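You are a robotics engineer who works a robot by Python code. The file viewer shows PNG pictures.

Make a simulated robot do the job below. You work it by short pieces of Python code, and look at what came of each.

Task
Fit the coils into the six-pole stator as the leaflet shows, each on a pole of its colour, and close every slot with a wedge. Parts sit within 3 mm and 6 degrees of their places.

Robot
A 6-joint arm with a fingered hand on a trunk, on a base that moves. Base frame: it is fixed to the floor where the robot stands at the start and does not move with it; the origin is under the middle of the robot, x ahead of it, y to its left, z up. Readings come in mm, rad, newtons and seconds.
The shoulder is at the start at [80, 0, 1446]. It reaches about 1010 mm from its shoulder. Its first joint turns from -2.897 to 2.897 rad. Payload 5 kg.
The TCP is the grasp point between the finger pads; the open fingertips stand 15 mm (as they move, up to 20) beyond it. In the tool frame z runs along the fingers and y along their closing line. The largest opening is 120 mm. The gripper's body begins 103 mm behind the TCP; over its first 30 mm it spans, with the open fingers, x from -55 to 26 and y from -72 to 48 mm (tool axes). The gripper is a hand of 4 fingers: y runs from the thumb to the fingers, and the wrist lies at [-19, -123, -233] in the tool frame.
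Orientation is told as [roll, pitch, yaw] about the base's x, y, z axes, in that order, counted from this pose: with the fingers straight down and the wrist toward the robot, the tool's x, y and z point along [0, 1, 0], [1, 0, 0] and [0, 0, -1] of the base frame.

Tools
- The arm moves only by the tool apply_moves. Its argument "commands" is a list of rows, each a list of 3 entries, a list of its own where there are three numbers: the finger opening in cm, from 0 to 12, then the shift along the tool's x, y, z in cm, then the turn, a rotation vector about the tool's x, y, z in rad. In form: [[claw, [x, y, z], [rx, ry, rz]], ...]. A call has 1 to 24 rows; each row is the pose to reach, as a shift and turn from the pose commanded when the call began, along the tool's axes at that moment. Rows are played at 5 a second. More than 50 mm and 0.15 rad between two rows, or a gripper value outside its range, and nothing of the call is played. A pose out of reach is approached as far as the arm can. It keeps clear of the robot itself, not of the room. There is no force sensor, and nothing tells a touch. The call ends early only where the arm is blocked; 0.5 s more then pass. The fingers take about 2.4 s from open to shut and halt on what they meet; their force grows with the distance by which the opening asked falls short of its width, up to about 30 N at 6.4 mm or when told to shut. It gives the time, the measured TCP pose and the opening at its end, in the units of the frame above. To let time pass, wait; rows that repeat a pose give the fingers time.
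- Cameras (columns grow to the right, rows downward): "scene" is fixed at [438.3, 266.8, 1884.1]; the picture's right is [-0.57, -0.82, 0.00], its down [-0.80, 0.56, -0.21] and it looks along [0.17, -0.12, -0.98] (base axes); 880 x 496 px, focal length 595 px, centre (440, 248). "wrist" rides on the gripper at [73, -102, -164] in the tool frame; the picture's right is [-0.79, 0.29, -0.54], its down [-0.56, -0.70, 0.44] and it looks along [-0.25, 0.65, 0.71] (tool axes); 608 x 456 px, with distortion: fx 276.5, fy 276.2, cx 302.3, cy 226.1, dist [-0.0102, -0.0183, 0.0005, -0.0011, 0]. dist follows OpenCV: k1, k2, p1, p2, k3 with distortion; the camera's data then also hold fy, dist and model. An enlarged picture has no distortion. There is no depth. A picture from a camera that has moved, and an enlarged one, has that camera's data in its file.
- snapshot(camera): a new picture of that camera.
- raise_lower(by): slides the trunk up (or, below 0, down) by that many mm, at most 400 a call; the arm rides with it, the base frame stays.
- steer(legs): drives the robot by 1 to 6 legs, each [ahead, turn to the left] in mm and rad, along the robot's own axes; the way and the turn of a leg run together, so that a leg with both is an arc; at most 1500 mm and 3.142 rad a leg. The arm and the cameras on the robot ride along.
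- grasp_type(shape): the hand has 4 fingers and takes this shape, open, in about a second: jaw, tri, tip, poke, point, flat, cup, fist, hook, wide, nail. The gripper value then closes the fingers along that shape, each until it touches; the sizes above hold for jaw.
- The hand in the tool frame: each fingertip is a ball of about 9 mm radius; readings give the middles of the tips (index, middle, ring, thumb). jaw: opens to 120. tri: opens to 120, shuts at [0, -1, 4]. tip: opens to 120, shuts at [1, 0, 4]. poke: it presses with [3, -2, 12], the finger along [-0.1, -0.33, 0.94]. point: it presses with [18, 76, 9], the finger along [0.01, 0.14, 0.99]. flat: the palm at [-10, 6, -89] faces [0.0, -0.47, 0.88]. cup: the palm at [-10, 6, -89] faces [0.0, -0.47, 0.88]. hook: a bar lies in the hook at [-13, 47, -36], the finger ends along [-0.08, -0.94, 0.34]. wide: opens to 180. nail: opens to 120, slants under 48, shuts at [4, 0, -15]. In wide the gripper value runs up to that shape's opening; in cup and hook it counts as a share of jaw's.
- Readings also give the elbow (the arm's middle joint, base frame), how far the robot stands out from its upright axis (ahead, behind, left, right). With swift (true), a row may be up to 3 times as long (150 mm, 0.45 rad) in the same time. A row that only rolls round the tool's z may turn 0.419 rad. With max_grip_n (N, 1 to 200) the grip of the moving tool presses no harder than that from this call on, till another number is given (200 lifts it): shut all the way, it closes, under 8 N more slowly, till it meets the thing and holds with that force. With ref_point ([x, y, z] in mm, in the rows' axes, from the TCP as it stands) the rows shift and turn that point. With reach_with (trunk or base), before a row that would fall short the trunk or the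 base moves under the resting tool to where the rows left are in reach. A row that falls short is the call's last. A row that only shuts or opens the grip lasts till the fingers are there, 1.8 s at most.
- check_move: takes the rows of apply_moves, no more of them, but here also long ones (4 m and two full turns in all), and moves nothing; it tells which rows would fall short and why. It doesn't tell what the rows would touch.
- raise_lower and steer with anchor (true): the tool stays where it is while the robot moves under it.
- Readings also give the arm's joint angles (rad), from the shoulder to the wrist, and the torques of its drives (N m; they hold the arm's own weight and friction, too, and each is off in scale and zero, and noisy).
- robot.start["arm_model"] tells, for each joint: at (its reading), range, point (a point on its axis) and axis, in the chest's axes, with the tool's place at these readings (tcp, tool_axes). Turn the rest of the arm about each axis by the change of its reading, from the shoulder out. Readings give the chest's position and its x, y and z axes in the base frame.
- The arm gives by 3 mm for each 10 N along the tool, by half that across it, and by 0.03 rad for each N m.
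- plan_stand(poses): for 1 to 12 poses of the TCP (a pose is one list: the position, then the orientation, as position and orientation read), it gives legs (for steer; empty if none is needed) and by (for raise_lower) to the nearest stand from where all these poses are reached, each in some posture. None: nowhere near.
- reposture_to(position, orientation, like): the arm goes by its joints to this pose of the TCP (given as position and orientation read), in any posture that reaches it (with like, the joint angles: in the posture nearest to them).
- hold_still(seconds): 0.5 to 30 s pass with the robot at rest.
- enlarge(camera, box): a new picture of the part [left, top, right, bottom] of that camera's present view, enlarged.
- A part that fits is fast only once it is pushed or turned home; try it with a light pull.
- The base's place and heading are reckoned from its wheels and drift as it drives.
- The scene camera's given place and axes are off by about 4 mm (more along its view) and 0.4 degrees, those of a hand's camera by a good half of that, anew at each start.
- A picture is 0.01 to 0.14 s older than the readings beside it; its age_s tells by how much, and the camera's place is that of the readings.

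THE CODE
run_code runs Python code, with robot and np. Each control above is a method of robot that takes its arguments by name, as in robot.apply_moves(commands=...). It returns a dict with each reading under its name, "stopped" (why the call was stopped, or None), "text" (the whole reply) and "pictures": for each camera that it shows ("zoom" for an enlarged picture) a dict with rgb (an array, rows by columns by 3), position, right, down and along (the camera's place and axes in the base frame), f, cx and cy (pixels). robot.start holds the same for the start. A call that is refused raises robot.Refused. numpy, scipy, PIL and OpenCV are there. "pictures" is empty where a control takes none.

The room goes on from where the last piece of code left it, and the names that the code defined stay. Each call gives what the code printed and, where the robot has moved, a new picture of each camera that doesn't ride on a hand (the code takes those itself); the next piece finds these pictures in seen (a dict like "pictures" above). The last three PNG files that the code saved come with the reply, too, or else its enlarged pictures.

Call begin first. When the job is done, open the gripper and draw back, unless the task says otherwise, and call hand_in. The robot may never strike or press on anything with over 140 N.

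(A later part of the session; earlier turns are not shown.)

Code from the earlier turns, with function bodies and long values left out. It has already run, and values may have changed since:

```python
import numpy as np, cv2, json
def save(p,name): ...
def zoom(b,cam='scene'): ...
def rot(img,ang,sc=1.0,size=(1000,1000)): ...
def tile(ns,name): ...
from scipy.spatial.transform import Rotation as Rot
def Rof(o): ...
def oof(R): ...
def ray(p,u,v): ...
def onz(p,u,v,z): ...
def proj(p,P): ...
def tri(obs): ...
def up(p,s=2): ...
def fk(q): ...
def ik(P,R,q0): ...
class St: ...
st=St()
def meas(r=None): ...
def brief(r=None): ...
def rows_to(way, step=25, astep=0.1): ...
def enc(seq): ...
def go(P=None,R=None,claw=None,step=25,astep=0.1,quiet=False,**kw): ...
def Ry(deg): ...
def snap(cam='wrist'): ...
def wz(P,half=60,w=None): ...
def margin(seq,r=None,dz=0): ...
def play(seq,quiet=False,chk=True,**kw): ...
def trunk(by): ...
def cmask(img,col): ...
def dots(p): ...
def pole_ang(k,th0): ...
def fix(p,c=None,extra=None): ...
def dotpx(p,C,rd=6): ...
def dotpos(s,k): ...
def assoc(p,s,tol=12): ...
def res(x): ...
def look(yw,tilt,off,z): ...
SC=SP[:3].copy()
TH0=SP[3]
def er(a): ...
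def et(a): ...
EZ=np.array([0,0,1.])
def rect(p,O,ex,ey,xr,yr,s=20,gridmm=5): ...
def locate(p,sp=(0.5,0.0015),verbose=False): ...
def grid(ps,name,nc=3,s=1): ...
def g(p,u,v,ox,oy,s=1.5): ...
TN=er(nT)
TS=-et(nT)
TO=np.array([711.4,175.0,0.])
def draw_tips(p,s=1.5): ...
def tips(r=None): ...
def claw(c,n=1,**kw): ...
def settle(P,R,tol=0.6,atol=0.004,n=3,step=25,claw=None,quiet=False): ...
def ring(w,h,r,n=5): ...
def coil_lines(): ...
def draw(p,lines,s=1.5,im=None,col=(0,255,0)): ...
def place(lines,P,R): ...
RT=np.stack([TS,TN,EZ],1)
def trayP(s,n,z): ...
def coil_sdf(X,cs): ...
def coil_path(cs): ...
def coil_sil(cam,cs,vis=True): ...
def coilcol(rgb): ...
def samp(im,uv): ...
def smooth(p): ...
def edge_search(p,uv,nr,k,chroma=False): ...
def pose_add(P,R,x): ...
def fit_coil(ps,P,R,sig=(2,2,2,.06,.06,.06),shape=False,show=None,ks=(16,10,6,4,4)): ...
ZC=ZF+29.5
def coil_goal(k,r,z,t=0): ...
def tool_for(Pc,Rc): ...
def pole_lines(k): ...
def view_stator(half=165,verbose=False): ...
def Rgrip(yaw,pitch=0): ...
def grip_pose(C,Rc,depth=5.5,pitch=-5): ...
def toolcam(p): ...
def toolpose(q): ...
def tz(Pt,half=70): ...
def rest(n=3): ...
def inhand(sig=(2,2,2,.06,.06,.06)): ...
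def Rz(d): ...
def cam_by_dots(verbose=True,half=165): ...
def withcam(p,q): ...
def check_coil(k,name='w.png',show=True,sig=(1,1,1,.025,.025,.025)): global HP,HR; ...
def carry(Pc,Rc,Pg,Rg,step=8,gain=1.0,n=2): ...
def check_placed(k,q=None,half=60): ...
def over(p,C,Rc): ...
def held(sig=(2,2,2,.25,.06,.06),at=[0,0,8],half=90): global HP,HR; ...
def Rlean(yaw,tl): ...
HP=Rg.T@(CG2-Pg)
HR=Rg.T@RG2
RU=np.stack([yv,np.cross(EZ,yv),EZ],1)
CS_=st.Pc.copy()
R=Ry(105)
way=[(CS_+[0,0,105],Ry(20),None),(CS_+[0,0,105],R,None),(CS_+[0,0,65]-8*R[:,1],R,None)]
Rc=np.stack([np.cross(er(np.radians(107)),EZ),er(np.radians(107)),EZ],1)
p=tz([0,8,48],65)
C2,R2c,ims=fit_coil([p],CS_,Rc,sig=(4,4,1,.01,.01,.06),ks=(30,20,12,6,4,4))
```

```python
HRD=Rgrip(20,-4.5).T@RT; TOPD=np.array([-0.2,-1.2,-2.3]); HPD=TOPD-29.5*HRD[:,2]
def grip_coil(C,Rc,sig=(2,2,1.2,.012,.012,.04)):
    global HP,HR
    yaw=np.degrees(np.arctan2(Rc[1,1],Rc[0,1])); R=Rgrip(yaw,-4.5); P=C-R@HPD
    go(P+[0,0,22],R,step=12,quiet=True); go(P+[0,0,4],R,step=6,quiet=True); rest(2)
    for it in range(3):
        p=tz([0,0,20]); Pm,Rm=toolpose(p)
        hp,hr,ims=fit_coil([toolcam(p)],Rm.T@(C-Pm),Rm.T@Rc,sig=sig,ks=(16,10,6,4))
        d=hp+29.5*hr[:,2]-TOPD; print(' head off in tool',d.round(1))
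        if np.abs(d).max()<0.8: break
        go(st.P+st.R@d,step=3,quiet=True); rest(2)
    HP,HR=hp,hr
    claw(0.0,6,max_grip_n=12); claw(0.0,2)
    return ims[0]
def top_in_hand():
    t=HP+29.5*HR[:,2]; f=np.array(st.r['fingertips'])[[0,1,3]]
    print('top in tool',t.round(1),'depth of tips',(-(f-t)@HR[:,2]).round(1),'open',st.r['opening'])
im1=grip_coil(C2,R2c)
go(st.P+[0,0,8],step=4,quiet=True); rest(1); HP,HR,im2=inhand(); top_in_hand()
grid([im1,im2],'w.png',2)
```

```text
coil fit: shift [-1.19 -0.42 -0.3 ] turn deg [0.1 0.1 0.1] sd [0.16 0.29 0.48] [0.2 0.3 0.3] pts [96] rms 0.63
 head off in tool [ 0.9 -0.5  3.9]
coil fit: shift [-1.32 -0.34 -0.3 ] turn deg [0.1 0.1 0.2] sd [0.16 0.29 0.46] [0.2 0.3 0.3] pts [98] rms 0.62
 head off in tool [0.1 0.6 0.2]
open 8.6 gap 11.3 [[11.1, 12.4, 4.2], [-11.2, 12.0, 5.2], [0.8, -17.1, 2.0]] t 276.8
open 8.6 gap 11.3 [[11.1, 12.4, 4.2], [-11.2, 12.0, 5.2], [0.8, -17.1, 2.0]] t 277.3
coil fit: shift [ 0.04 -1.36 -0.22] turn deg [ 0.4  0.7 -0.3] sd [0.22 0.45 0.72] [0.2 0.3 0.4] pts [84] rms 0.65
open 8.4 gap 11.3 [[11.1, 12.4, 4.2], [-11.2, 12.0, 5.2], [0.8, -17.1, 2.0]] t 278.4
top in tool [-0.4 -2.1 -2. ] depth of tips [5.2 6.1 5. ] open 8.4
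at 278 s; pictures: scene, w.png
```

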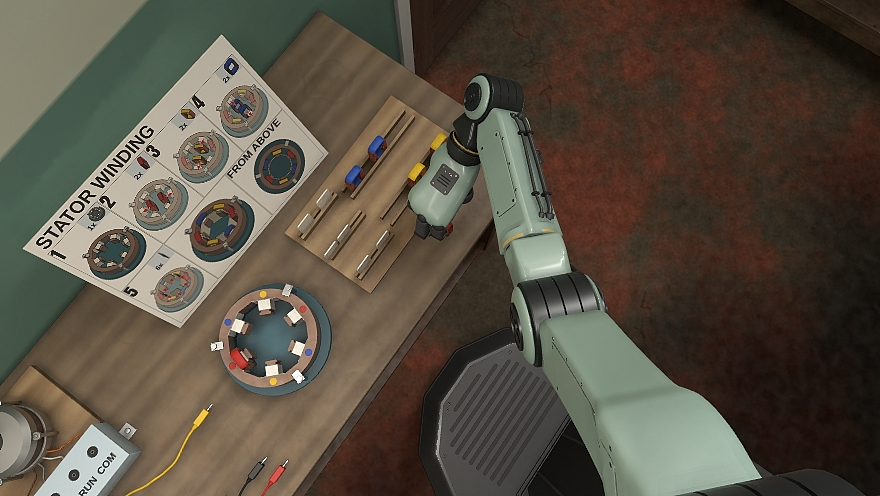

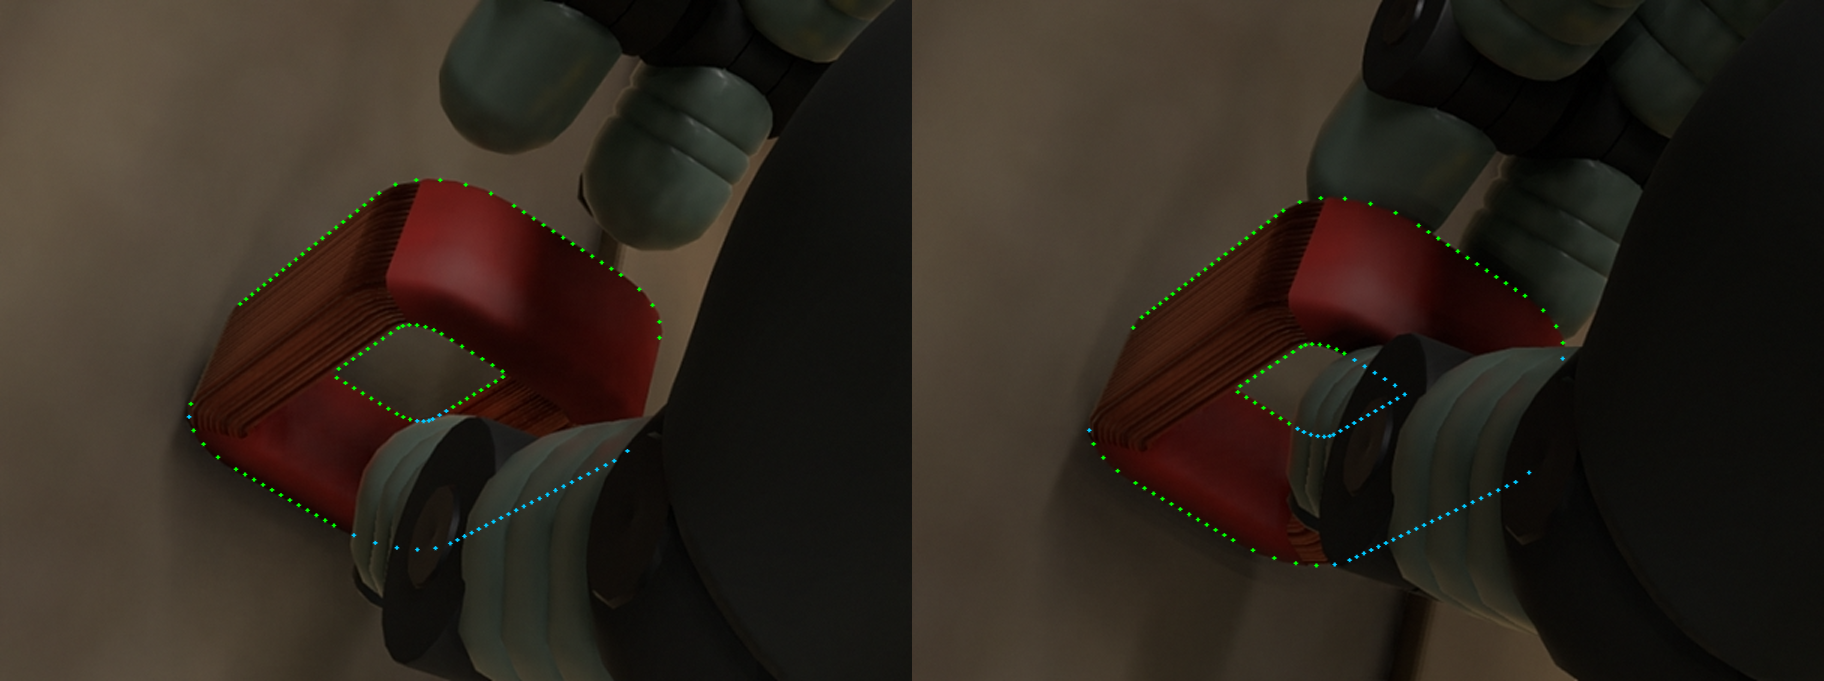

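```python
def shake():
    global HP,HR
    B=st.P.copy(); RB=st.R.copy(); xs=RB[:,0]*[1,1,0]
    play([(B+d*xs,Rz(a)@RB,0.) for d,a in zip((7,7,-7,-7,7,7,-7,-7,0,0,0),(-2,-2,2,2,-2,-2,2,2,0,0,0))],quiet=True)
    old=HP.copy(); HP,HR,im=inhand(); top_in_hand(); return np.linalg.norm(HP-old),im
d,im=shake(); assert d<1.5 and st.r['opening']>5
k=4
go(st.P+[0,0,25],Rz(-15)@st.R,step=10,astep=.06,quiet=True)
go([650,150,935],Rz(-25)@st.R,step=14,astep=.06,quiet=True); tips()
P,R=tool_for(*coil_goal(k,29,ZC+72)); go(P,R,step=20,astep=.06); tips()
assert st.r['opening']>5
P,R=tool_for(*coil_goal(k,29,ZC+48)); go(P,R,step=10); rest()
Pc,Rc,_=check_coil(k)
```

```text
coil fit: shift [ 0.   -0.01 -0.07] turn deg [-0.1  0.1 -0. ] sd [0.22 0.44 0.71] [0.2 0.3 0.4] pts [86] rms 0.65
open 8.4 gap 11.3 [[11.1, 12.4, 4.2], [-11.2, 12.0, 5.2], [0.8, -17.1, 2.0]] t 280.7
top in tool [-0.5 -2.1 -1.9] depth of tips [5.1 6.  4.9] open 8.4
open 7.7 gap 11.0 [[11.4, 10.5, 5.2], [-10.3, 10.8, 4.4], [1.5, -18.3, 3.3]] t 284.2
t 287.7 pos [660.8, 435.4, 941.2] ori [-0.012, -0.072, 1.663] open 7.2 err [-2.7 -1.1  0.5] [ 0.0016 -0.0036  0.001 ] stopped None
open 7.2 gap 10.6 [[11.7, 11.4, 4.7], [-10.9, 11.7, 5.2], [1.2, -17.0, 4.1]] t 287.7
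t 288.6 pos [661.2, 434.9, 917.6] ori [-0.01, -0.073, 1.662] open 7.2 err [-2.3 -1.6  0.9] [ 0.0024 -0.0015  0.0002] stopped None
dots [4, 5, 2, 3] e [-0.0381  0.1085 -0.522  -0.0002  0.0011  0.0004] res [0.19 0.13 0.21 0.13]
coil fit: shift [-0.52 -0.1   0.03] turn deg [ 0.7 -0.8 -0.7] sd [0.2  0.38 0.62] [0.2 0.3 0.4] pts [73] rms 0.57
coil r 29.7 t -2.7 z 48.6 (over floor) | tilt(t) 0.8 roll(r) 0.9 yaw -0.5 deg | tool vis-cmd [-2.1 -0.8  0.5] open 7.2
at 289 s; pictures: scene, w.png
```

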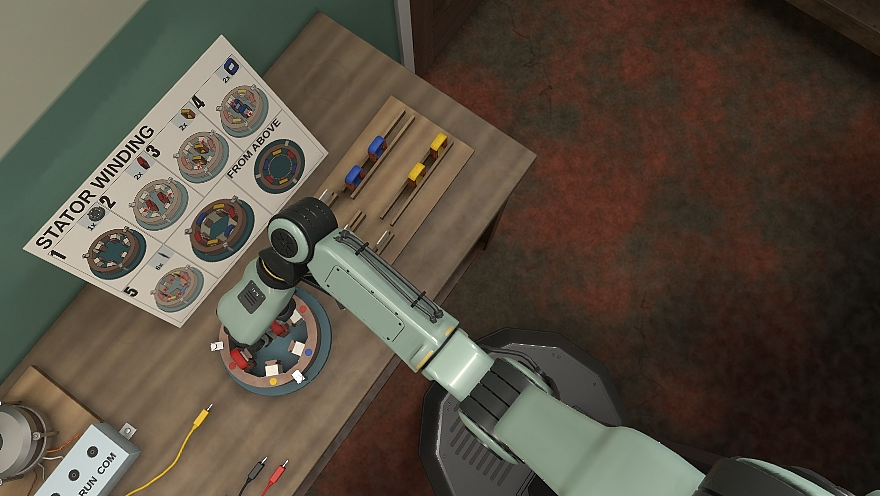

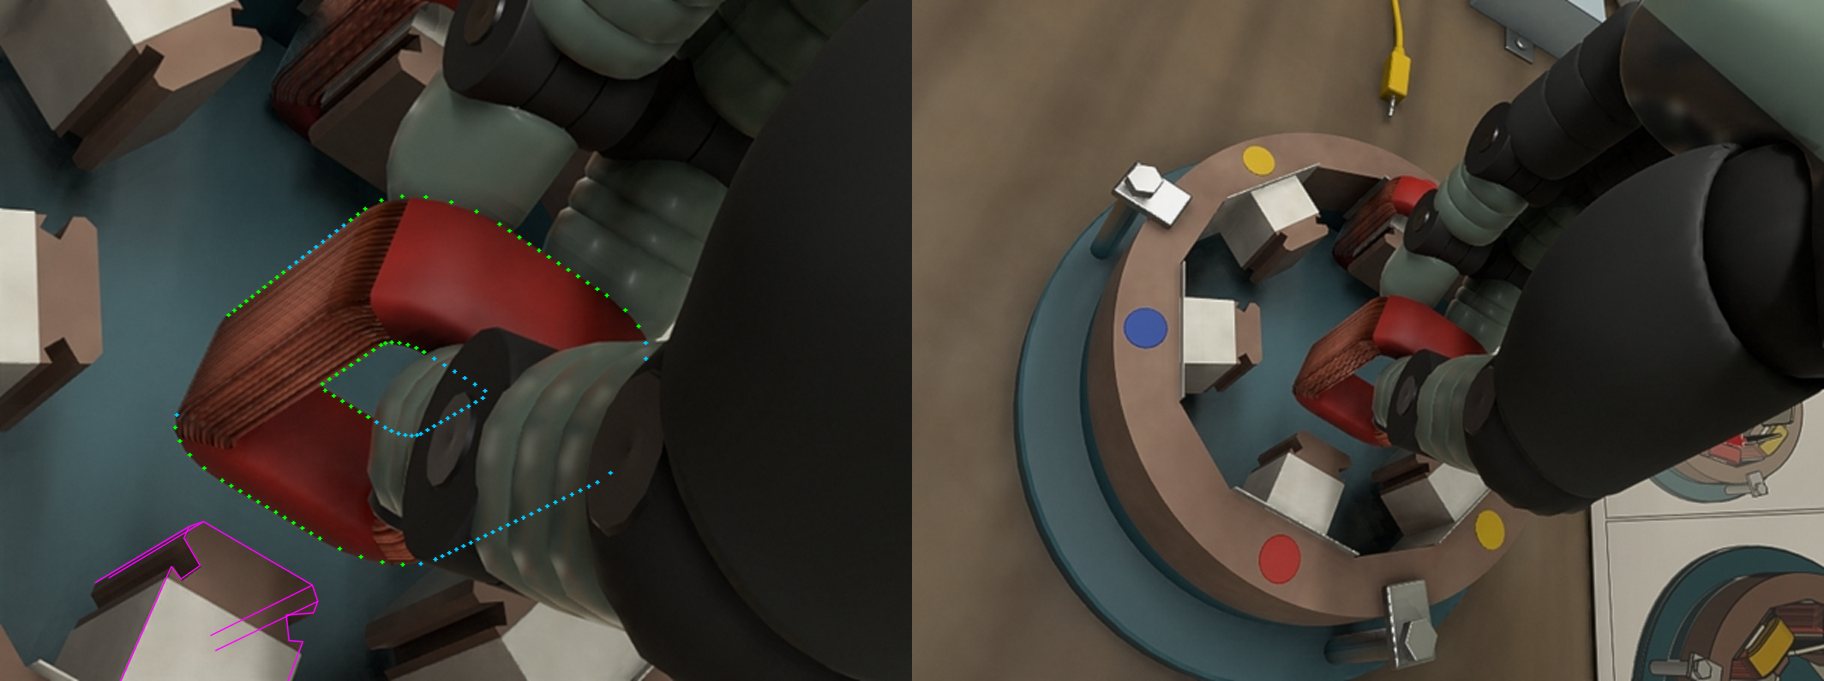

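```python
def rtz(k,Pc):
    a=pole_ang(k,TH0); d=Pc-SC; return d@er(a),d@et(a),Pc[2]-ZC
def angerr(k,Rc): return np.degrees(np.linalg.norm(Rot.from_matrix(Rc@coil_goal(k,0,0)[1].T).as_rotvec()))
def insert(k,Pc,Rc,zf=3.8):
    global HP,HR
    a=pole_ang(k,TH0); ims=[]
    HP,HR=st.hp,st.hr
    carry(Pc,Rc,*coil_goal(k,29.5,ZC+zf)); Pc,Rc,im=check_coil(k,show=False); HP,HR=st.hp,st.hr
    for it in range(3):
        r,t,z=rtz(k,Pc)
        if abs(t)<0.6 and abs(z-zf)<1.0 and angerr(k,Rc)<1.6: break
        carry(Pc,Rc,*coil_goal(k,min(r+.7,31),ZC+zf),step=3); Pc,Rc,im=check_coil(k,show=False); HP,HR=st.hp,st.hr
    ims.append(im)
    for rg in (38,48,57.6):
        r,t,z=rtz(k,Pc)
        go(st.P+(rg-r)*er(a)-0.6*t*et(a)-0.6*(z-zf)*EZ,step=2.2,quiet=True); rest(2)
        Pc,Rc,im=check_coil(k,show=False); moved=np.linalg.norm(st.hp-HP); HP,HR=st.hp,st.hr; ims.append(im)
        if rtz(k,Pc)[0]<rg-2 or angerr(k,Rc)>3.5 or moved>1.8:
            print('STOP: coil held back'); grid(ims,'w.png',2); return None
    grid(ims,'w.png',2); return Pc,Rc
res_=insert(k,Pc,Rc)
```

```text
dots [4, 2, 3] e [-0.0007  0.985  -0.3434 -0.0007  0.0001  0.0003] res [0.06 0.01 0.04]
coil fit: shift [-0.41  0.68  0.14] turn deg [ 1.3  1.3 -0.8] sd [0.24 0.47 0.73] [0.2 0.6 0.6] pts [55] rms 0.88
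coil r 27.9 t 1.1 z 3.5 (over floor) | tilt(t) 1.3 roll(r) -1.2 yaw -0.9 deg | tool vis-cmd [-0.7  0.2  0.2] open 8.5
dots [4, 2, 3] e [ 0.2736 -0.2173 -0.4323 -0.0003  0.0002  0.0005] res [0.08 0.05 0.14]
coil fit: shift [-0.04  0.17 -0.13] turn deg [ 0.2  0.7 -0.4] sd [0.24 0.46 0.73] [0.2 0.6 0.6] pts [55] rms 0.77
coil r 28.3 t -0.2 z 4.0 (over floor) | tilt(t) 0.2 roll(r) -1.1 yaw -0.3 deg | tool vis-cmd [-0.7  0.3  0.4] open 8.4
dots [4, 2, 3] e [ 0.4636 -0.7846  0.4242  0.0003  0.0003 -0.0003] res [0.06 0.06 0.07]
coil fit: shift [ 0.28 -0.43 -0.08] turn deg [-1.5  0.   1.2] sd [0.25 0.47 0.72] [0.4 0.7 0.6] pts [37] rms 0.58
coil r 38.2 t -0.5 z 3.7 (over floor) | tilt(t) -1.2 roll(r) -1.1 yaw 0.9 deg | tool vis-cmd [-1.5  0.5  0.4] open 8.3
dots [4, 2, 3] e [ 0.0225 -0.9377  1.7829  0.0008 -0.0001 -0.0003] res [0.06 0.06 0.07]
coil fit: shift [ 0.01  0.04 -0.05] turn deg [ 0.1 -0.3  0.1] sd [0.3  0.61 0.75] [1.1 0.6 0.6] pts [45] rms 0.66
coil r 48.2 t -0.2 z 4.1 (over floor) | tilt(t) -1.3 roll(r) -0.7 yaw 1.0 deg | tool vis-cmd [-1.5  0.3  0.7] open 8.3
dots [2, 3] e [-0.8583 -0.4986  0.0008  0.0005 -0.0009 -0.0002] res [0.07 0.03]
coil fit: shift [ 0.1  -0.01  0.08] turn deg [ 0.1 -0.3  0.2] sd [0.23 0.42 0.71] [0.6 0.6 0.7] pts [42] rms 0.46
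coil r 57.4 t -0.0 z 3.7 (over floor) | tilt(t) -1.1 roll(r) -0.5 yaw 1.2 deg | tool vis-cmd [-1.5  0.4  0.4] open 8.3
at 298 s; pictures: scene, w.png
```

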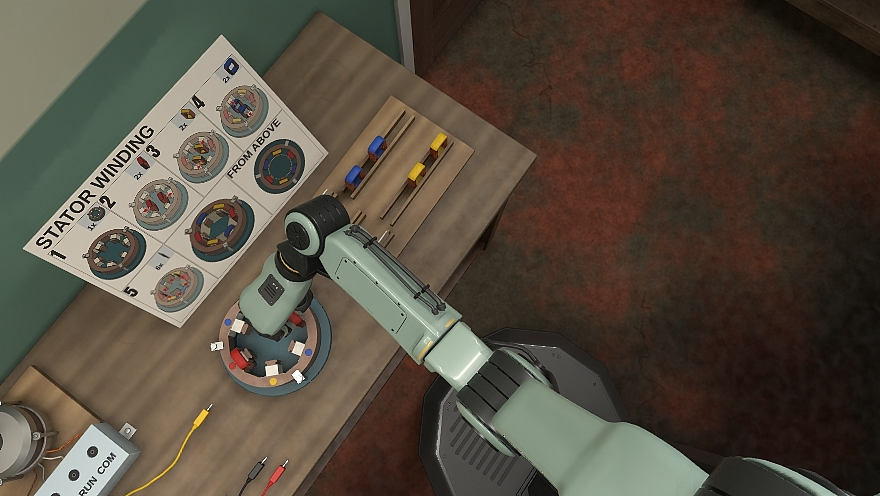

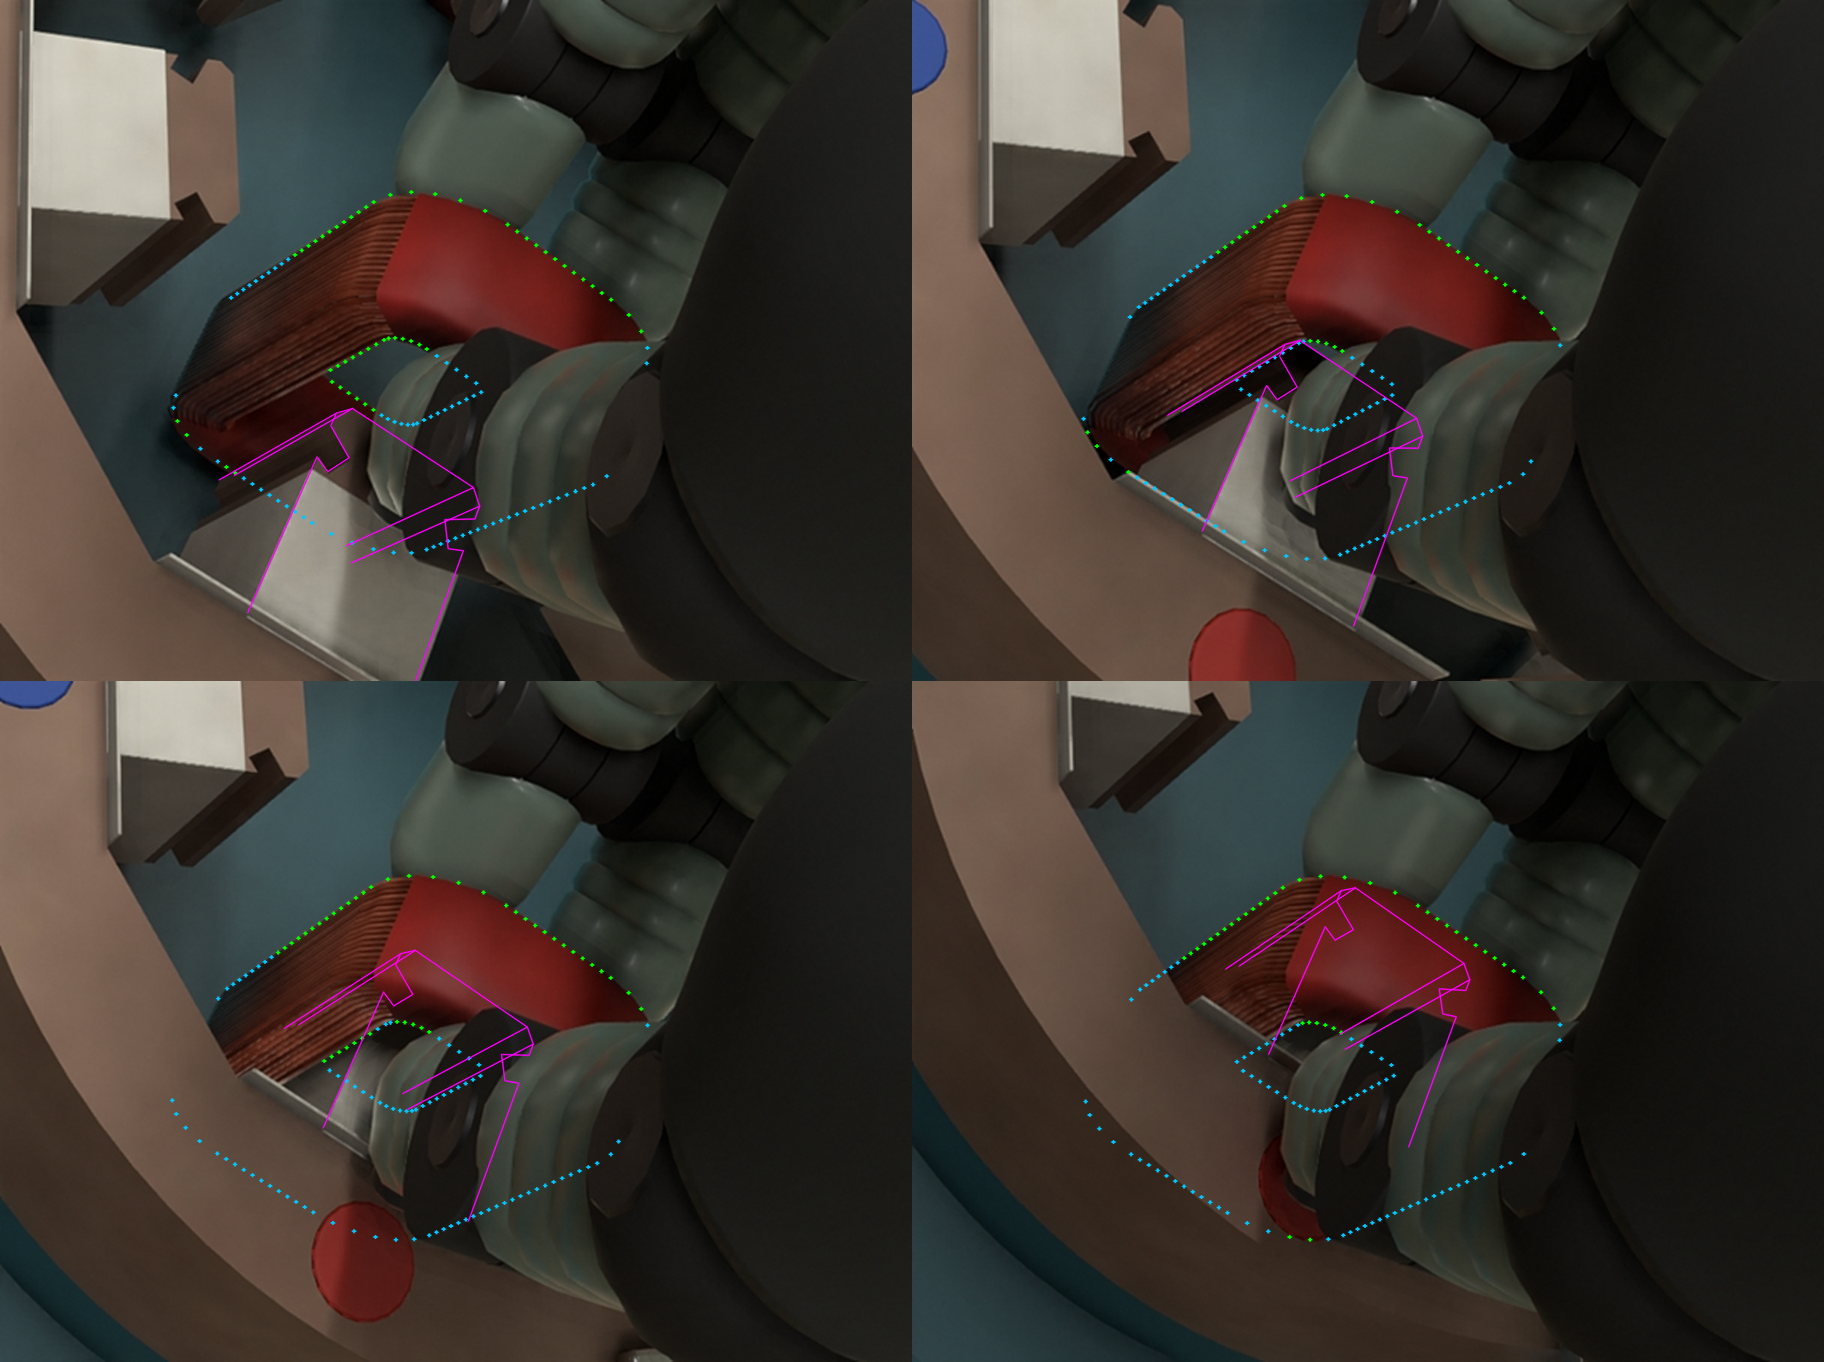

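```python
def release(k,Pc):
    a=pole_ang(k,TH0); r,t,z=rtz(k,Pc)
    go(st.P+(58.3-r)*er(a)-(z-1.6)*EZ,step=1.5,quiet=True); rest(2)
    claw(2.4,5)
    go(st.P+[0,0,35],step=7,quiet=True)
    go(SC+st.R@[-30,10,0]+[0,0,70],quiet=True); rest(2)
    im=check_placed(k); grid([im,up(st.big,1.5)],'w.png',2)
release(k,res_[0])
```

```text
open 24.4 gap 25.7 [[10.3, 21.0, 3.6], [-10.6, 21.2, 5.0], [0.3, -22.6, 3.9]] t 301.4
dots [4, 5, 2, 3] e [ 0.0073  0.2282 -0.5518 -0.0004 -0.0002  0.0002] res [0.03 0.05 0.05 0.03]
coil fit: shift [ 1.67 -0.11 -0.09] turn deg [-1.7 -5.3  0.4] sd [0.1  0.61 0.68] [1.2 0.3 0.3] pts [44] rms 1.18
pole 4 coil r 58.1 t 1.7 z -0.1 | tilt -1.7 roll 5.3 yaw 0.4
at 305 s; pictures: scene, w.png
```

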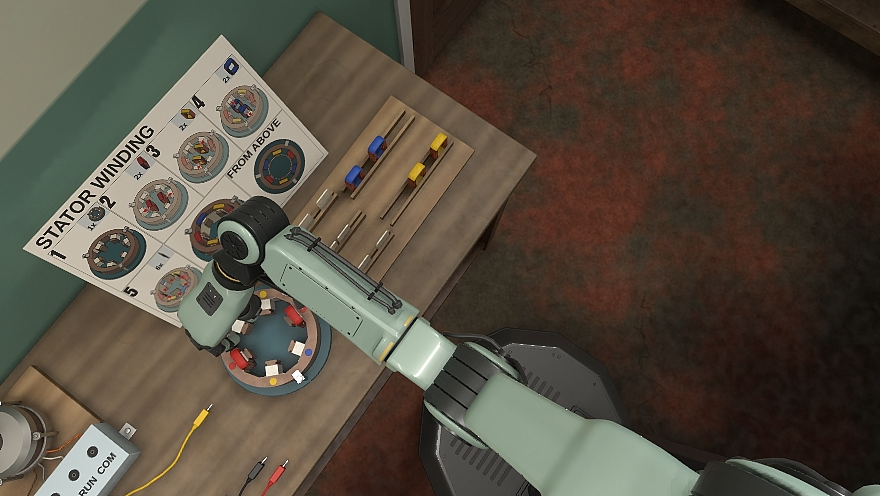

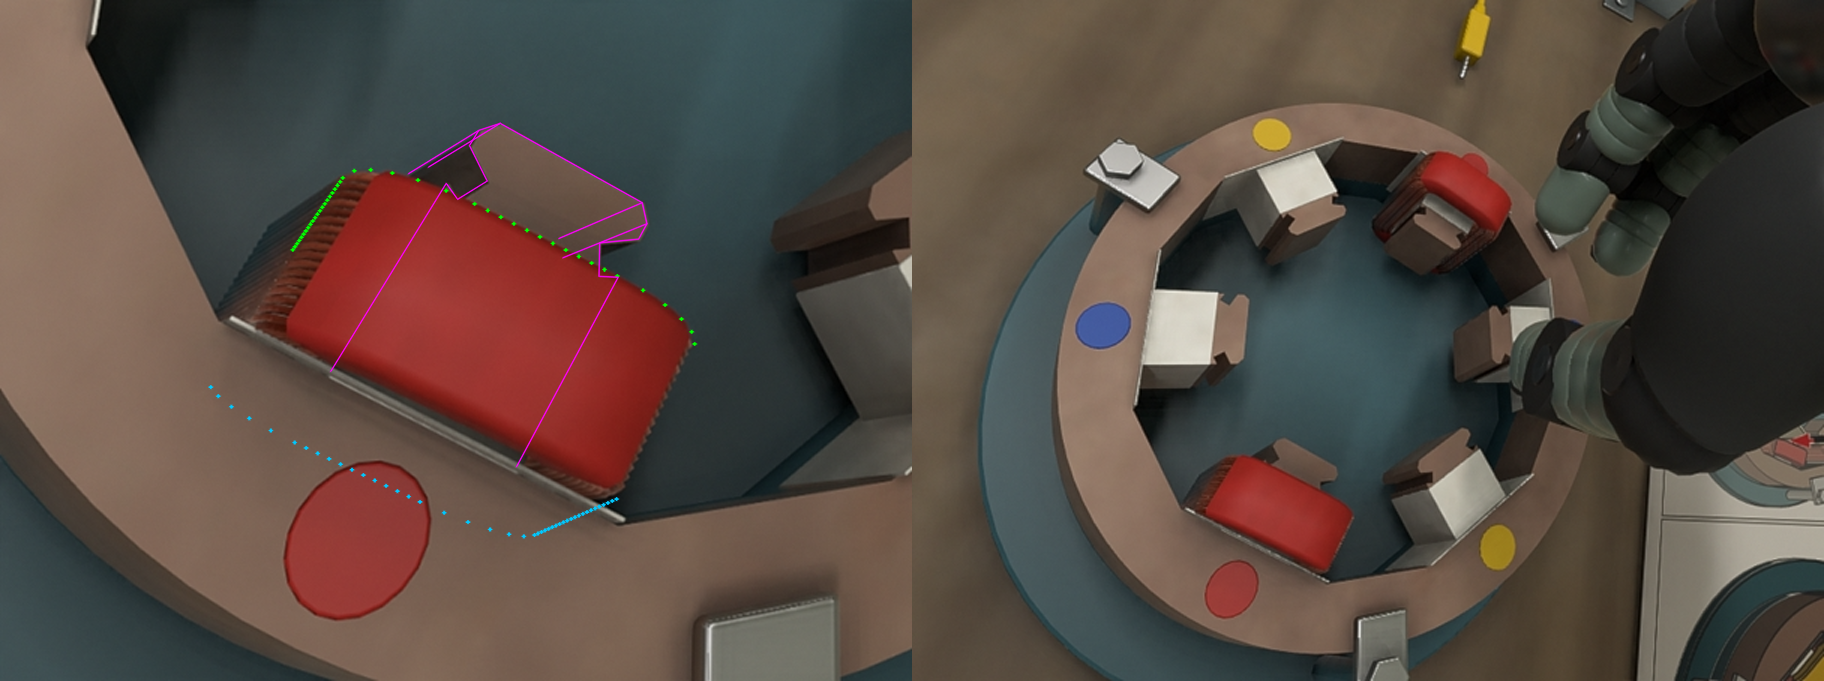

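```python
def pick_tray(s,n):
    global HP,HR
    C=trayP(s,n,838.3)
    go([st.P[0],st.P[1],max(st.P[2],925)],claw=3.2,quiet=True)
    go(C+[0,0,90]-8*TN,Rgrip(20,-3),quiet=True); go(C+[0,0,60]-8*TN,step=15,quiet=True); rest(2)
    p=tz([0,8,50],65); Cb,Rb,i0=fit_coil([p],C,RT,sig=(4,2,.7,.01,.01,.03),ks=(24,16,10,6,4,4))
    print('tray s,n',(Cb-TO)@TS,(Cb-TO)@TN)
    im1=grip_coil(Cb,Rb,sig=(2,2,.8,.008,.008,.03))
    go(st.P+[0,0,19],step=5,quiet=True); rest(1); HP,HR,im2=inhand(); top_in_hand()
    d,im3=shake(); grid([i0[0],im1,im2,im3],'w.png',2); return d
d=pick_tray(98.5,13.7)
```

```text
coil fit: shift [2.45 0.47 0.38] turn deg [ 0.1  0.1 -0.3] sd [0.19 0.39 0.52] [0.5 0.3 0.5] pts [63] rms 0.56
tray s,n 100.9519310519971 14.169857796135766
coil fit: shift [-0.2  -1.21 -0.76] turn deg [-0.   0.1 -0.7] sd [0.2  0.37 0.46] [0.4 0.3 0.4] pts [64] rms 0.55
 head off in tool [ 1.9 -1.2  3.6]
coil fit: shift [-1.74 -1.51 -1.11] turn deg [ 0.   0.1 -0.7] sd [0.21 0.38 0.46] [0.4 0.3 0.4] pts [65] rms 0.63
 head off in tool [-0.3 -0.4 -0.5]
open 10.5 gap 10.6 [[11.3, 12.9, 4.5], [-12.1, 12.0, 4.5], [-0.2, -16.1, 2.3]] t 316.2
open 10.5 gap 10.6 [[11.3, 12.9, 4.5], [-11.1, 12.0, 5.1], [-0.2, -16.1, 2.3]] t 316.7
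coil fit: shift [ 0.08  0.64 -1.34] turn deg [-0.7 -0.1 -2.2] sd [0.23 0.47 0.73] [0.3 0.3 0.4] pts [88] rms 0.65
open 10.4 gap 10.6 [[11.3, 12.9, 4.5], [-11.1, 12.0, 5.1], [-0.2, -16.1, 2.3]] t 318.2
top in tool [-0.5 -0.7 -1.4] depth of tips [4.6 5.3 5.1] open 10.4
coil fit: shift [ 0.56  0.07 -0.38] turn deg [ 0.9 -0.1  0.1] sd [0.21 0.48 0.72] [0.2 0.3 0.4] pts [87] rms 0.66
open 9.8 gap 12.1 [[11.3, 12.9, 4.5], [-11.6, 11.8, 4.5], [-1.2, -17.7, 3.7]] t 320.6
top in tool [-1.  -1.2 -1.1] depth of tips [4.4 4.6 6. ] open 9.8
at 321 s; pictures: scene, w.png
```

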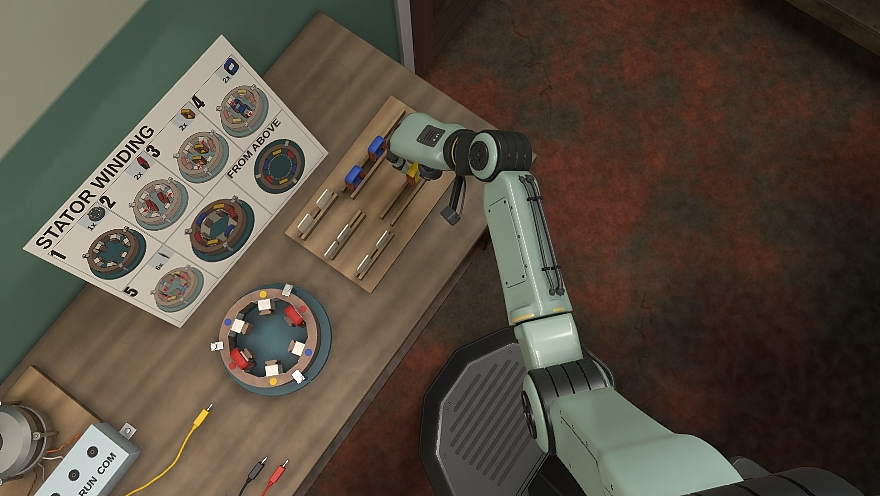

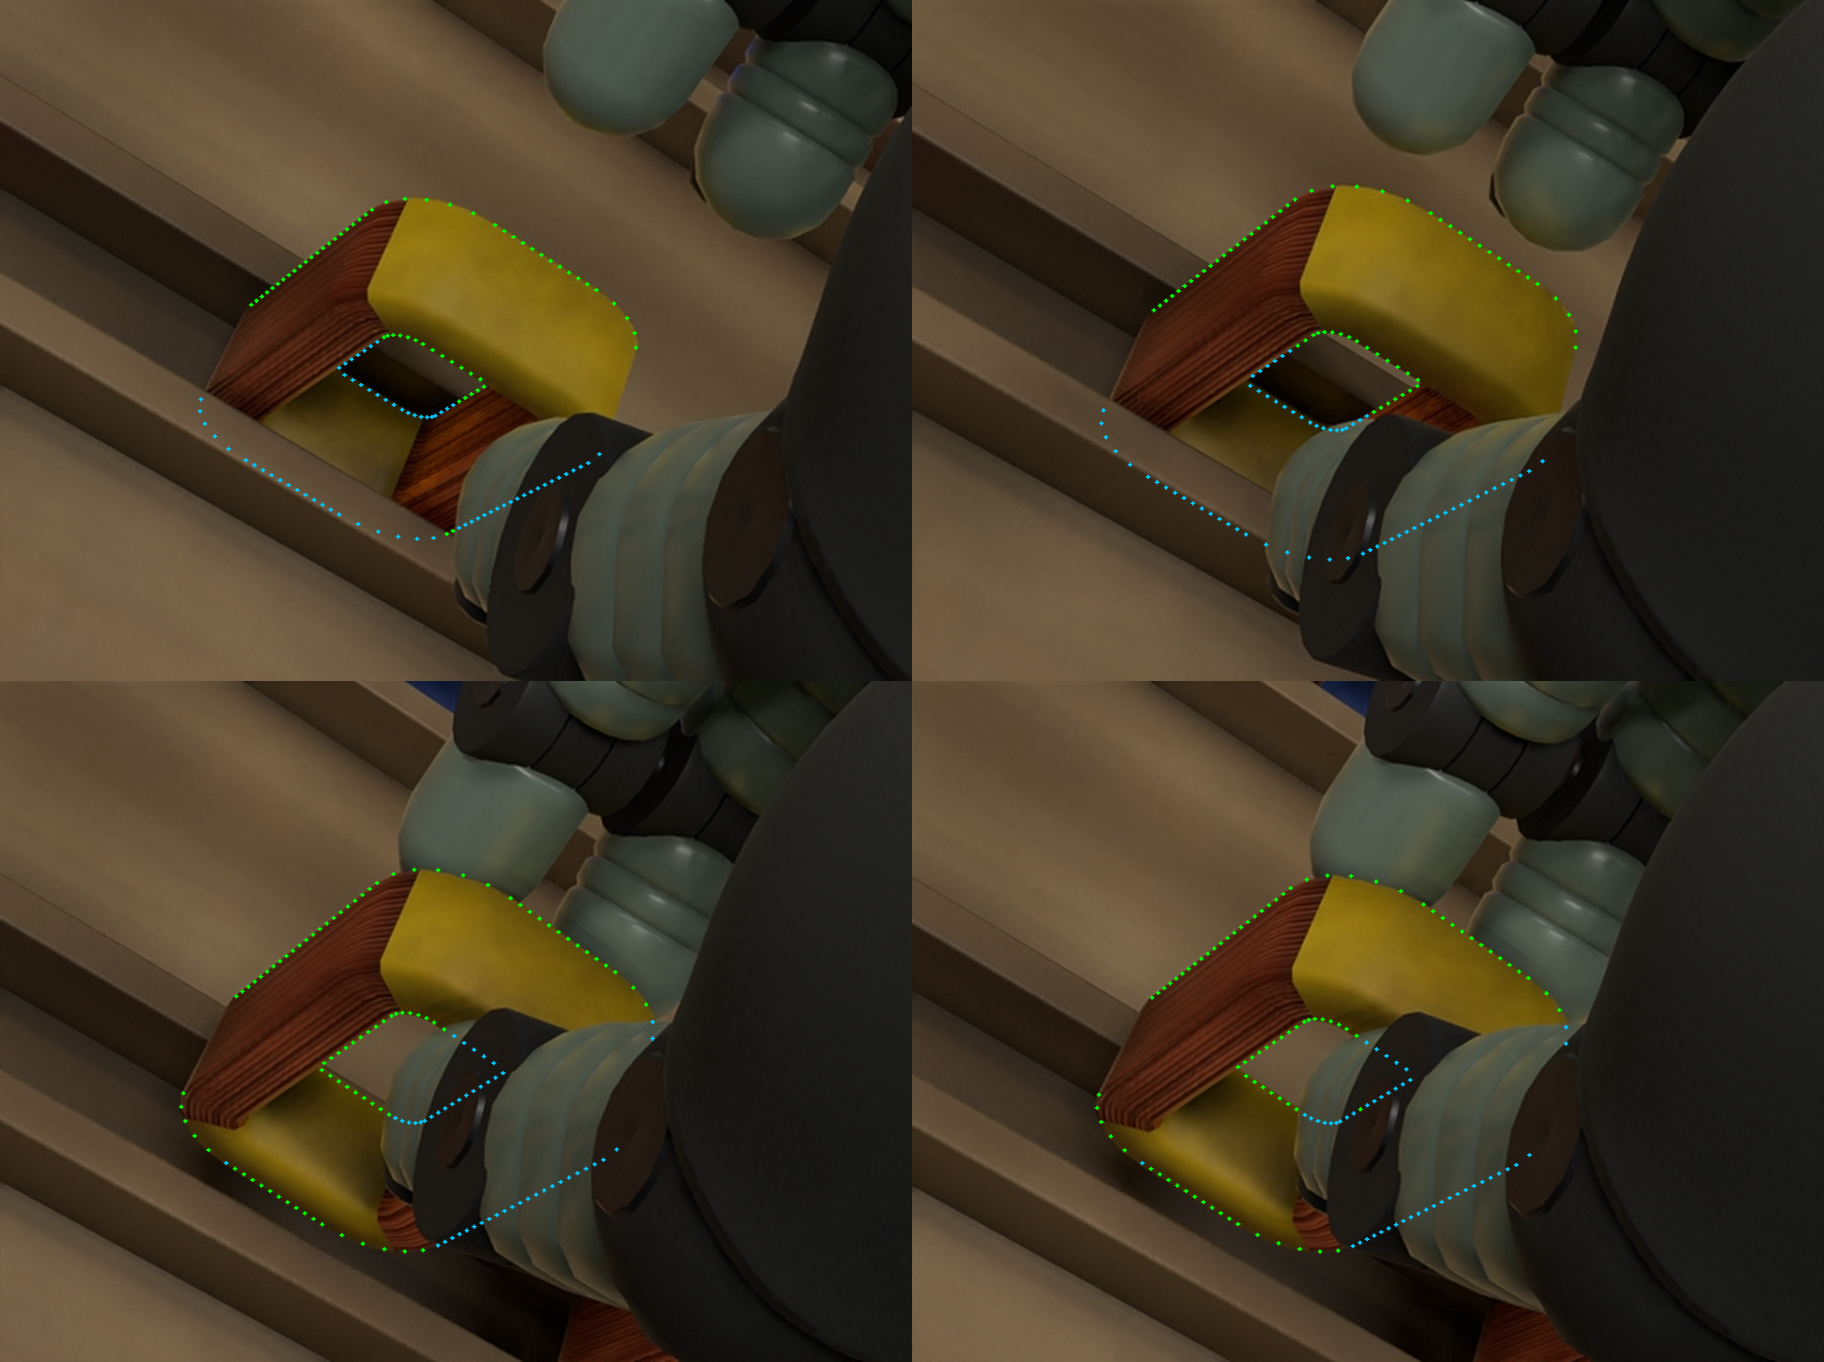

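```python
p=tz([0,0,18]); Pm,Rm=toolpose(p); Pc=Pm+Rm@HP; Rc=Rm@HR
print((Pc-TO)@TN,Pc[2],np.degrees(Rot.from_matrix(Rc@RT.T).as_rotvec()))
s_=(Pc-TO)@TS
carry(Pc,Rc,trayP(s_,13.8,Pc[2]-1),RT,step=3,n=1)
go(st.P-[0,0,Pc[2]-1-838.8],step=3,quiet=True); rest(1); claw(3.0,5)
TOPD=np.array([-0.2,-1.2,-3.0]); HPD=TOPD-29.5*HRD[:,2]
C=trayP(s_,13.8,838.3)
im1=grip_coil(C,RT,sig=(2,2,.8,.008,.008,.03))
go(st.P+[0,0,19],step=5,quiet=True); rest(1); HP,HR,im2=inhand(); top_in_hand()
d,im3=shake(); grid([im1,im3],'w.png',2)
```

```text
13.848887403086316 856.2713929818298 [ 0.16242861 -0.16452595 -2.87612353]
open 29.2 gap 31.0 [[10.5, 23.5, 5.2], [-10.6, 22.9, 5.2], [-0.6, -25.8, 3.9]] t 325.6
coil fit: shift [ 0.23  0.74 -0.12] turn deg [ 0.   0.1 -0.2] sd [0.21 0.4  0.48] [0.4 0.3 0.4] pts [61] rms 0.51
 head off in tool [ 0.3 -1.   3.7]
coil fit: shift [-0.09  0.27 -0.03] turn deg [ 0.   0.1 -0.4] sd [0.2  0.37 0.45] [0.4 0.3 0.4] pts [66] rms 0.51
 head off in tool [0.6 0.2 0.4]
open 10.6 gap 10.9 [[11.1, 14.4, 4.9], [-10.7, 13.7, 4.1], [0.4, -14.8, 3.4]] t 331.2
open 10.6 gap 10.9 [[11.1, 14.4, 4.9], [-10.7, 13.7, 4.1], [0.4, -14.8, 3.4]] t 331.7
coil fit: shift [ 0.51  1.04 -0.27] turn deg [ 0.4 -0.3  0.6] sd [0.2  0.41 0.65] [0.2 0.3 0.4] pts [87] rms 0.69
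open 10.0 gap 11.8 [[11.1, 14.4, 4.9], [-10.7, 13.7, 4.1], [-1.6, -15.7, 2.5]] t 333.1
top in tool [ 0.  -0.2 -2.2] depth of tips [6.1 5.4 5.8] open 10.0
coil fit: shift [ 0.07  0.14 -0.21] turn deg [0.1 0.1 0.2] sd [0.21 0.42 0.68] [0.2 0.3 0.4] pts [87] rms 0.60
open 10.0 gap 11.8 [[11.1, 14.4, 4.9], [-10.7, 13.7, 4.1], [-1.6, -15.7, 2.5]] t 335.7
top in tool [-0.1 -0.1 -2. ] depth of tips [5.9 5.2 5.6] open 10.0
at 336 s; pictures: scene, w.png
```

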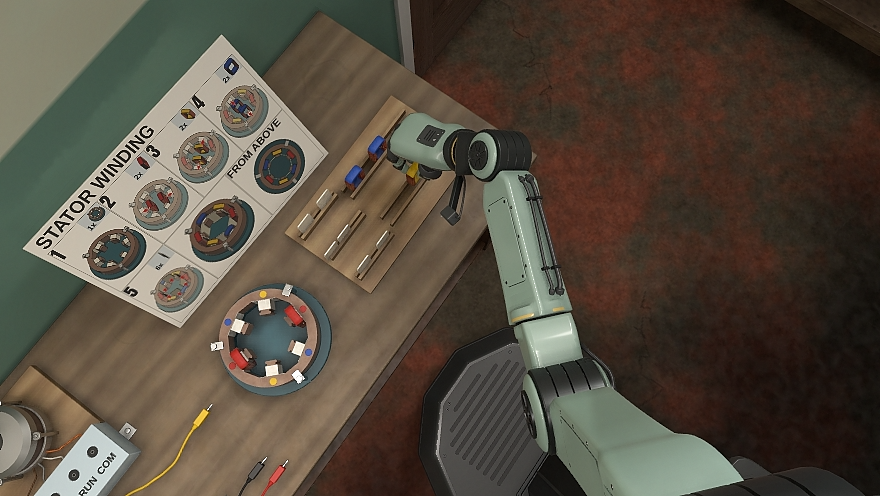

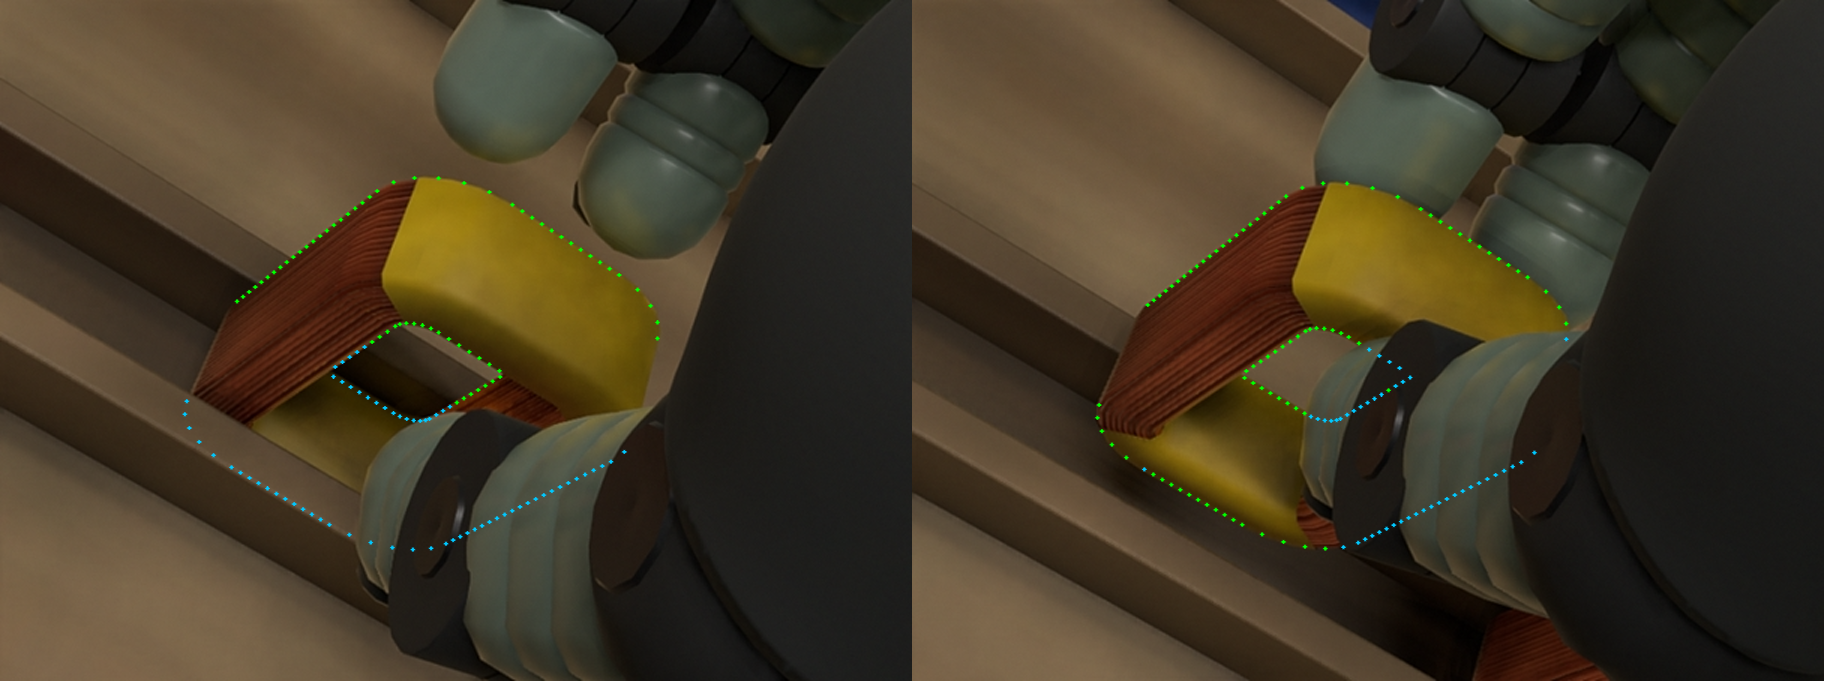

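```python
def reach_ok(way):
    seq=rows_to(way,60,.25)
    t=robot.check_move(commands=enc(seq))['text']
    if not t.startswith('every row'): print(t); return False
    return True
def deliver(k):
    P1=np.r_[st.P[:2],942]; P2,R2=tool_for(*coil_goal(k,29,ZC+74)); P3,_=tool_for(*coil_goal(k,29,ZC+48)); P4,_=tool_for(*coil_goal(k,29,ZC+3)); P5,_=tool_for(*coil_goal(k,58,ZC+2))
    assert reach_ok([(P1,None,None),(P2,R2,None),(P4,R2,None),(P5,R2,None)])
    go(P1,step=12,quiet=True); assert st.r['opening']>5
    go(P2,R2,step=20,astep=.06,quiet=True); tips(); assert st.r['opening']>5
    go(P3,step=10,quiet=True); rest()
    Pc,Rc,_=check_coil(k,show=False)
    r,t,z=rtz(k,Pc); assert abs(t)<4 and abs(r-29)<4 and angerr(k,Rc)<4
    return insert(k,Pc,Rc)
k=5; res_=deliver(k)
```

```text
open 9.9 gap 11.8 [[11.1, 14.4, 4.9], [-10.7, 13.7, 4.1], [-1.6, -15.7, 2.5]] t 341.4
dots [1, 3, 0] e [ 0.442  -0.5029 -0.5162  0.0005  0.0001 -0.0008] res [0.06 0.07 0.02]
coil fit: shift [-0.14 -0.28  0.22] turn deg [ 0.1 -0.5 -0.5] sd [0.21 0.39 0.63] [0.2 0.5 0.4] pts [74] rms 0.68
coil r 28.9 t -1.8 z 46.9 (over floor) | tilt(t) 0.1 roll(r) -0.3 yaw -0.1 deg | tool vis-cmd [-0.6 -2.  -1.3] open 9.9
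dots [1, 3, 0] e [ 0.6919 -0.1043 -0.4747 -0.0003  0.0007  0.0002] res [0.03 0.02 0.05]
coil fit: shift [ 0.09 -0.22  0.51] turn deg [ 0.3 -0.3  0.9] sd [0.28 0.4  0.64] [0.2 0.7 0.5] pts [46] rms 0.65
coil r 28.3 t 1.2 z 6.5 (over floor) | tilt(t) -0.4 roll(r) -0.2 yaw 0.8 deg | tool vis-cmd [-1.  -0.4  0.9] open 9.9
dots [1, 3, 0] e [-0.0248  0.0096  0.1022  0.0005 -0.0002 -0.0002] res [0.05 0.03 0.04]
coil fit: shift [-0.11 -0.23  0.32] turn deg [-0.1  0.  -0. ] sd [0.3  0.41 0.68] [0.2 0.7 0.5] pts [53] rms 0.62
coil r 28.3 t -0.7 z 3.3 (over floor) | tilt(t) 0.2 roll(r) -0.1 yaw -0.0 deg | tool vis-cmd [-1.7 -0.8  0. ] open 9.9
dots [1, 3, 0] e [-0.1455  0.1716  0.1264  0.0005 -0.0002  0.0003] res [0.08 0.06 0.12]
coil fit: shift [-0.22  0.13  0.41] turn deg [2.1 0.1 1.1] sd [0.31 0.44 0.72] [0.2 0.8 0.5] pts [46] rms 0.74
coil r 30.0 t 0.4 z 4.3 (over floor) | tilt(t) -2.3 roll(r) -0.1 yaw 1.0 deg | tool vis-cmd [-0.8 -0.9  0.2] open 10.0
dots [1, 3, 0] e [-0.0016  0.0024 -0.3188 -0.0002  0.0002  0.0005] res [0.06 0.01 0.09]
coil fit: shift [-0.18 -0.12  0.3 ] turn deg [0.2 0.3 0.1] sd [0.26 0.38 0.7 ] [0.2 0.6 0.4] pts [52] rms 0.54
coil r 30.4 t 0.8 z 3.9 (over floor) | tilt(t) -0.2 roll(r) 0.6 yaw 0.1 deg | tool vis-cmd [-0.9 -0.4 -0.1] open 10.0
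dots [1, 3, 0] e [-0.4472  0.0442  0.228  -0.0002  0.0001  0.0014] res [0.02 0.05 0.07]
coil fit: shift [-0.1   0.11 -0.36] turn deg [-0.7  0.6 -0.6] sd [0.32 0.37 0.68] [0.2 0.8 0.5] pts [46] rms 0.51
coil r 38.3 t 0.6 z 4.0 (over floor) | tilt(t) 0.5 roll(r) 1.2 yaw -0.4 deg | tool vis-cmd [-0.6 -0.3  0.4] open 10.4
dots [1, 0] e [ 0.4544  0.3552  0.3027  0.0001  0.0001 -0.0006] res [0.05 0.05]
coil fit: shift [ 0.17  0.13 -0.33] turn deg [-0.1 -0.4 -0.3] sd [0.26 0.41 0.71] [0.2 0.6 0.4] pts [52] rms 0.48
coil r 46.9 t 0.3 z 3.7 (over floor) | tilt(t) 0.6 roll(r) 0.9 yaw -0.8 deg | tool vis-cmd [-1.6  0.4  0.6] open 10.4
dots [1, 0] e [ 0.0697 -0.2892  0.0535  0.0004 -0.0001 -0.0002] res [0.03 0.04]
coil fit: shift [ 0.02 -0.32 -0.14] turn deg [-0.8 -0.1  0.6] sd [0.21 0.42 0.69] [0.3 0.4 0.6] pts [53] rms 0.62
coil r 57.3 t -0.1 z 3.8 (over floor) | tilt(t) 1.3 roll(r) 0.8 yaw -0.1 deg | tool vis-cmd [-1.6  0.1  0.7] open 10.4
at 354 s; pictures: scene, w.png
```

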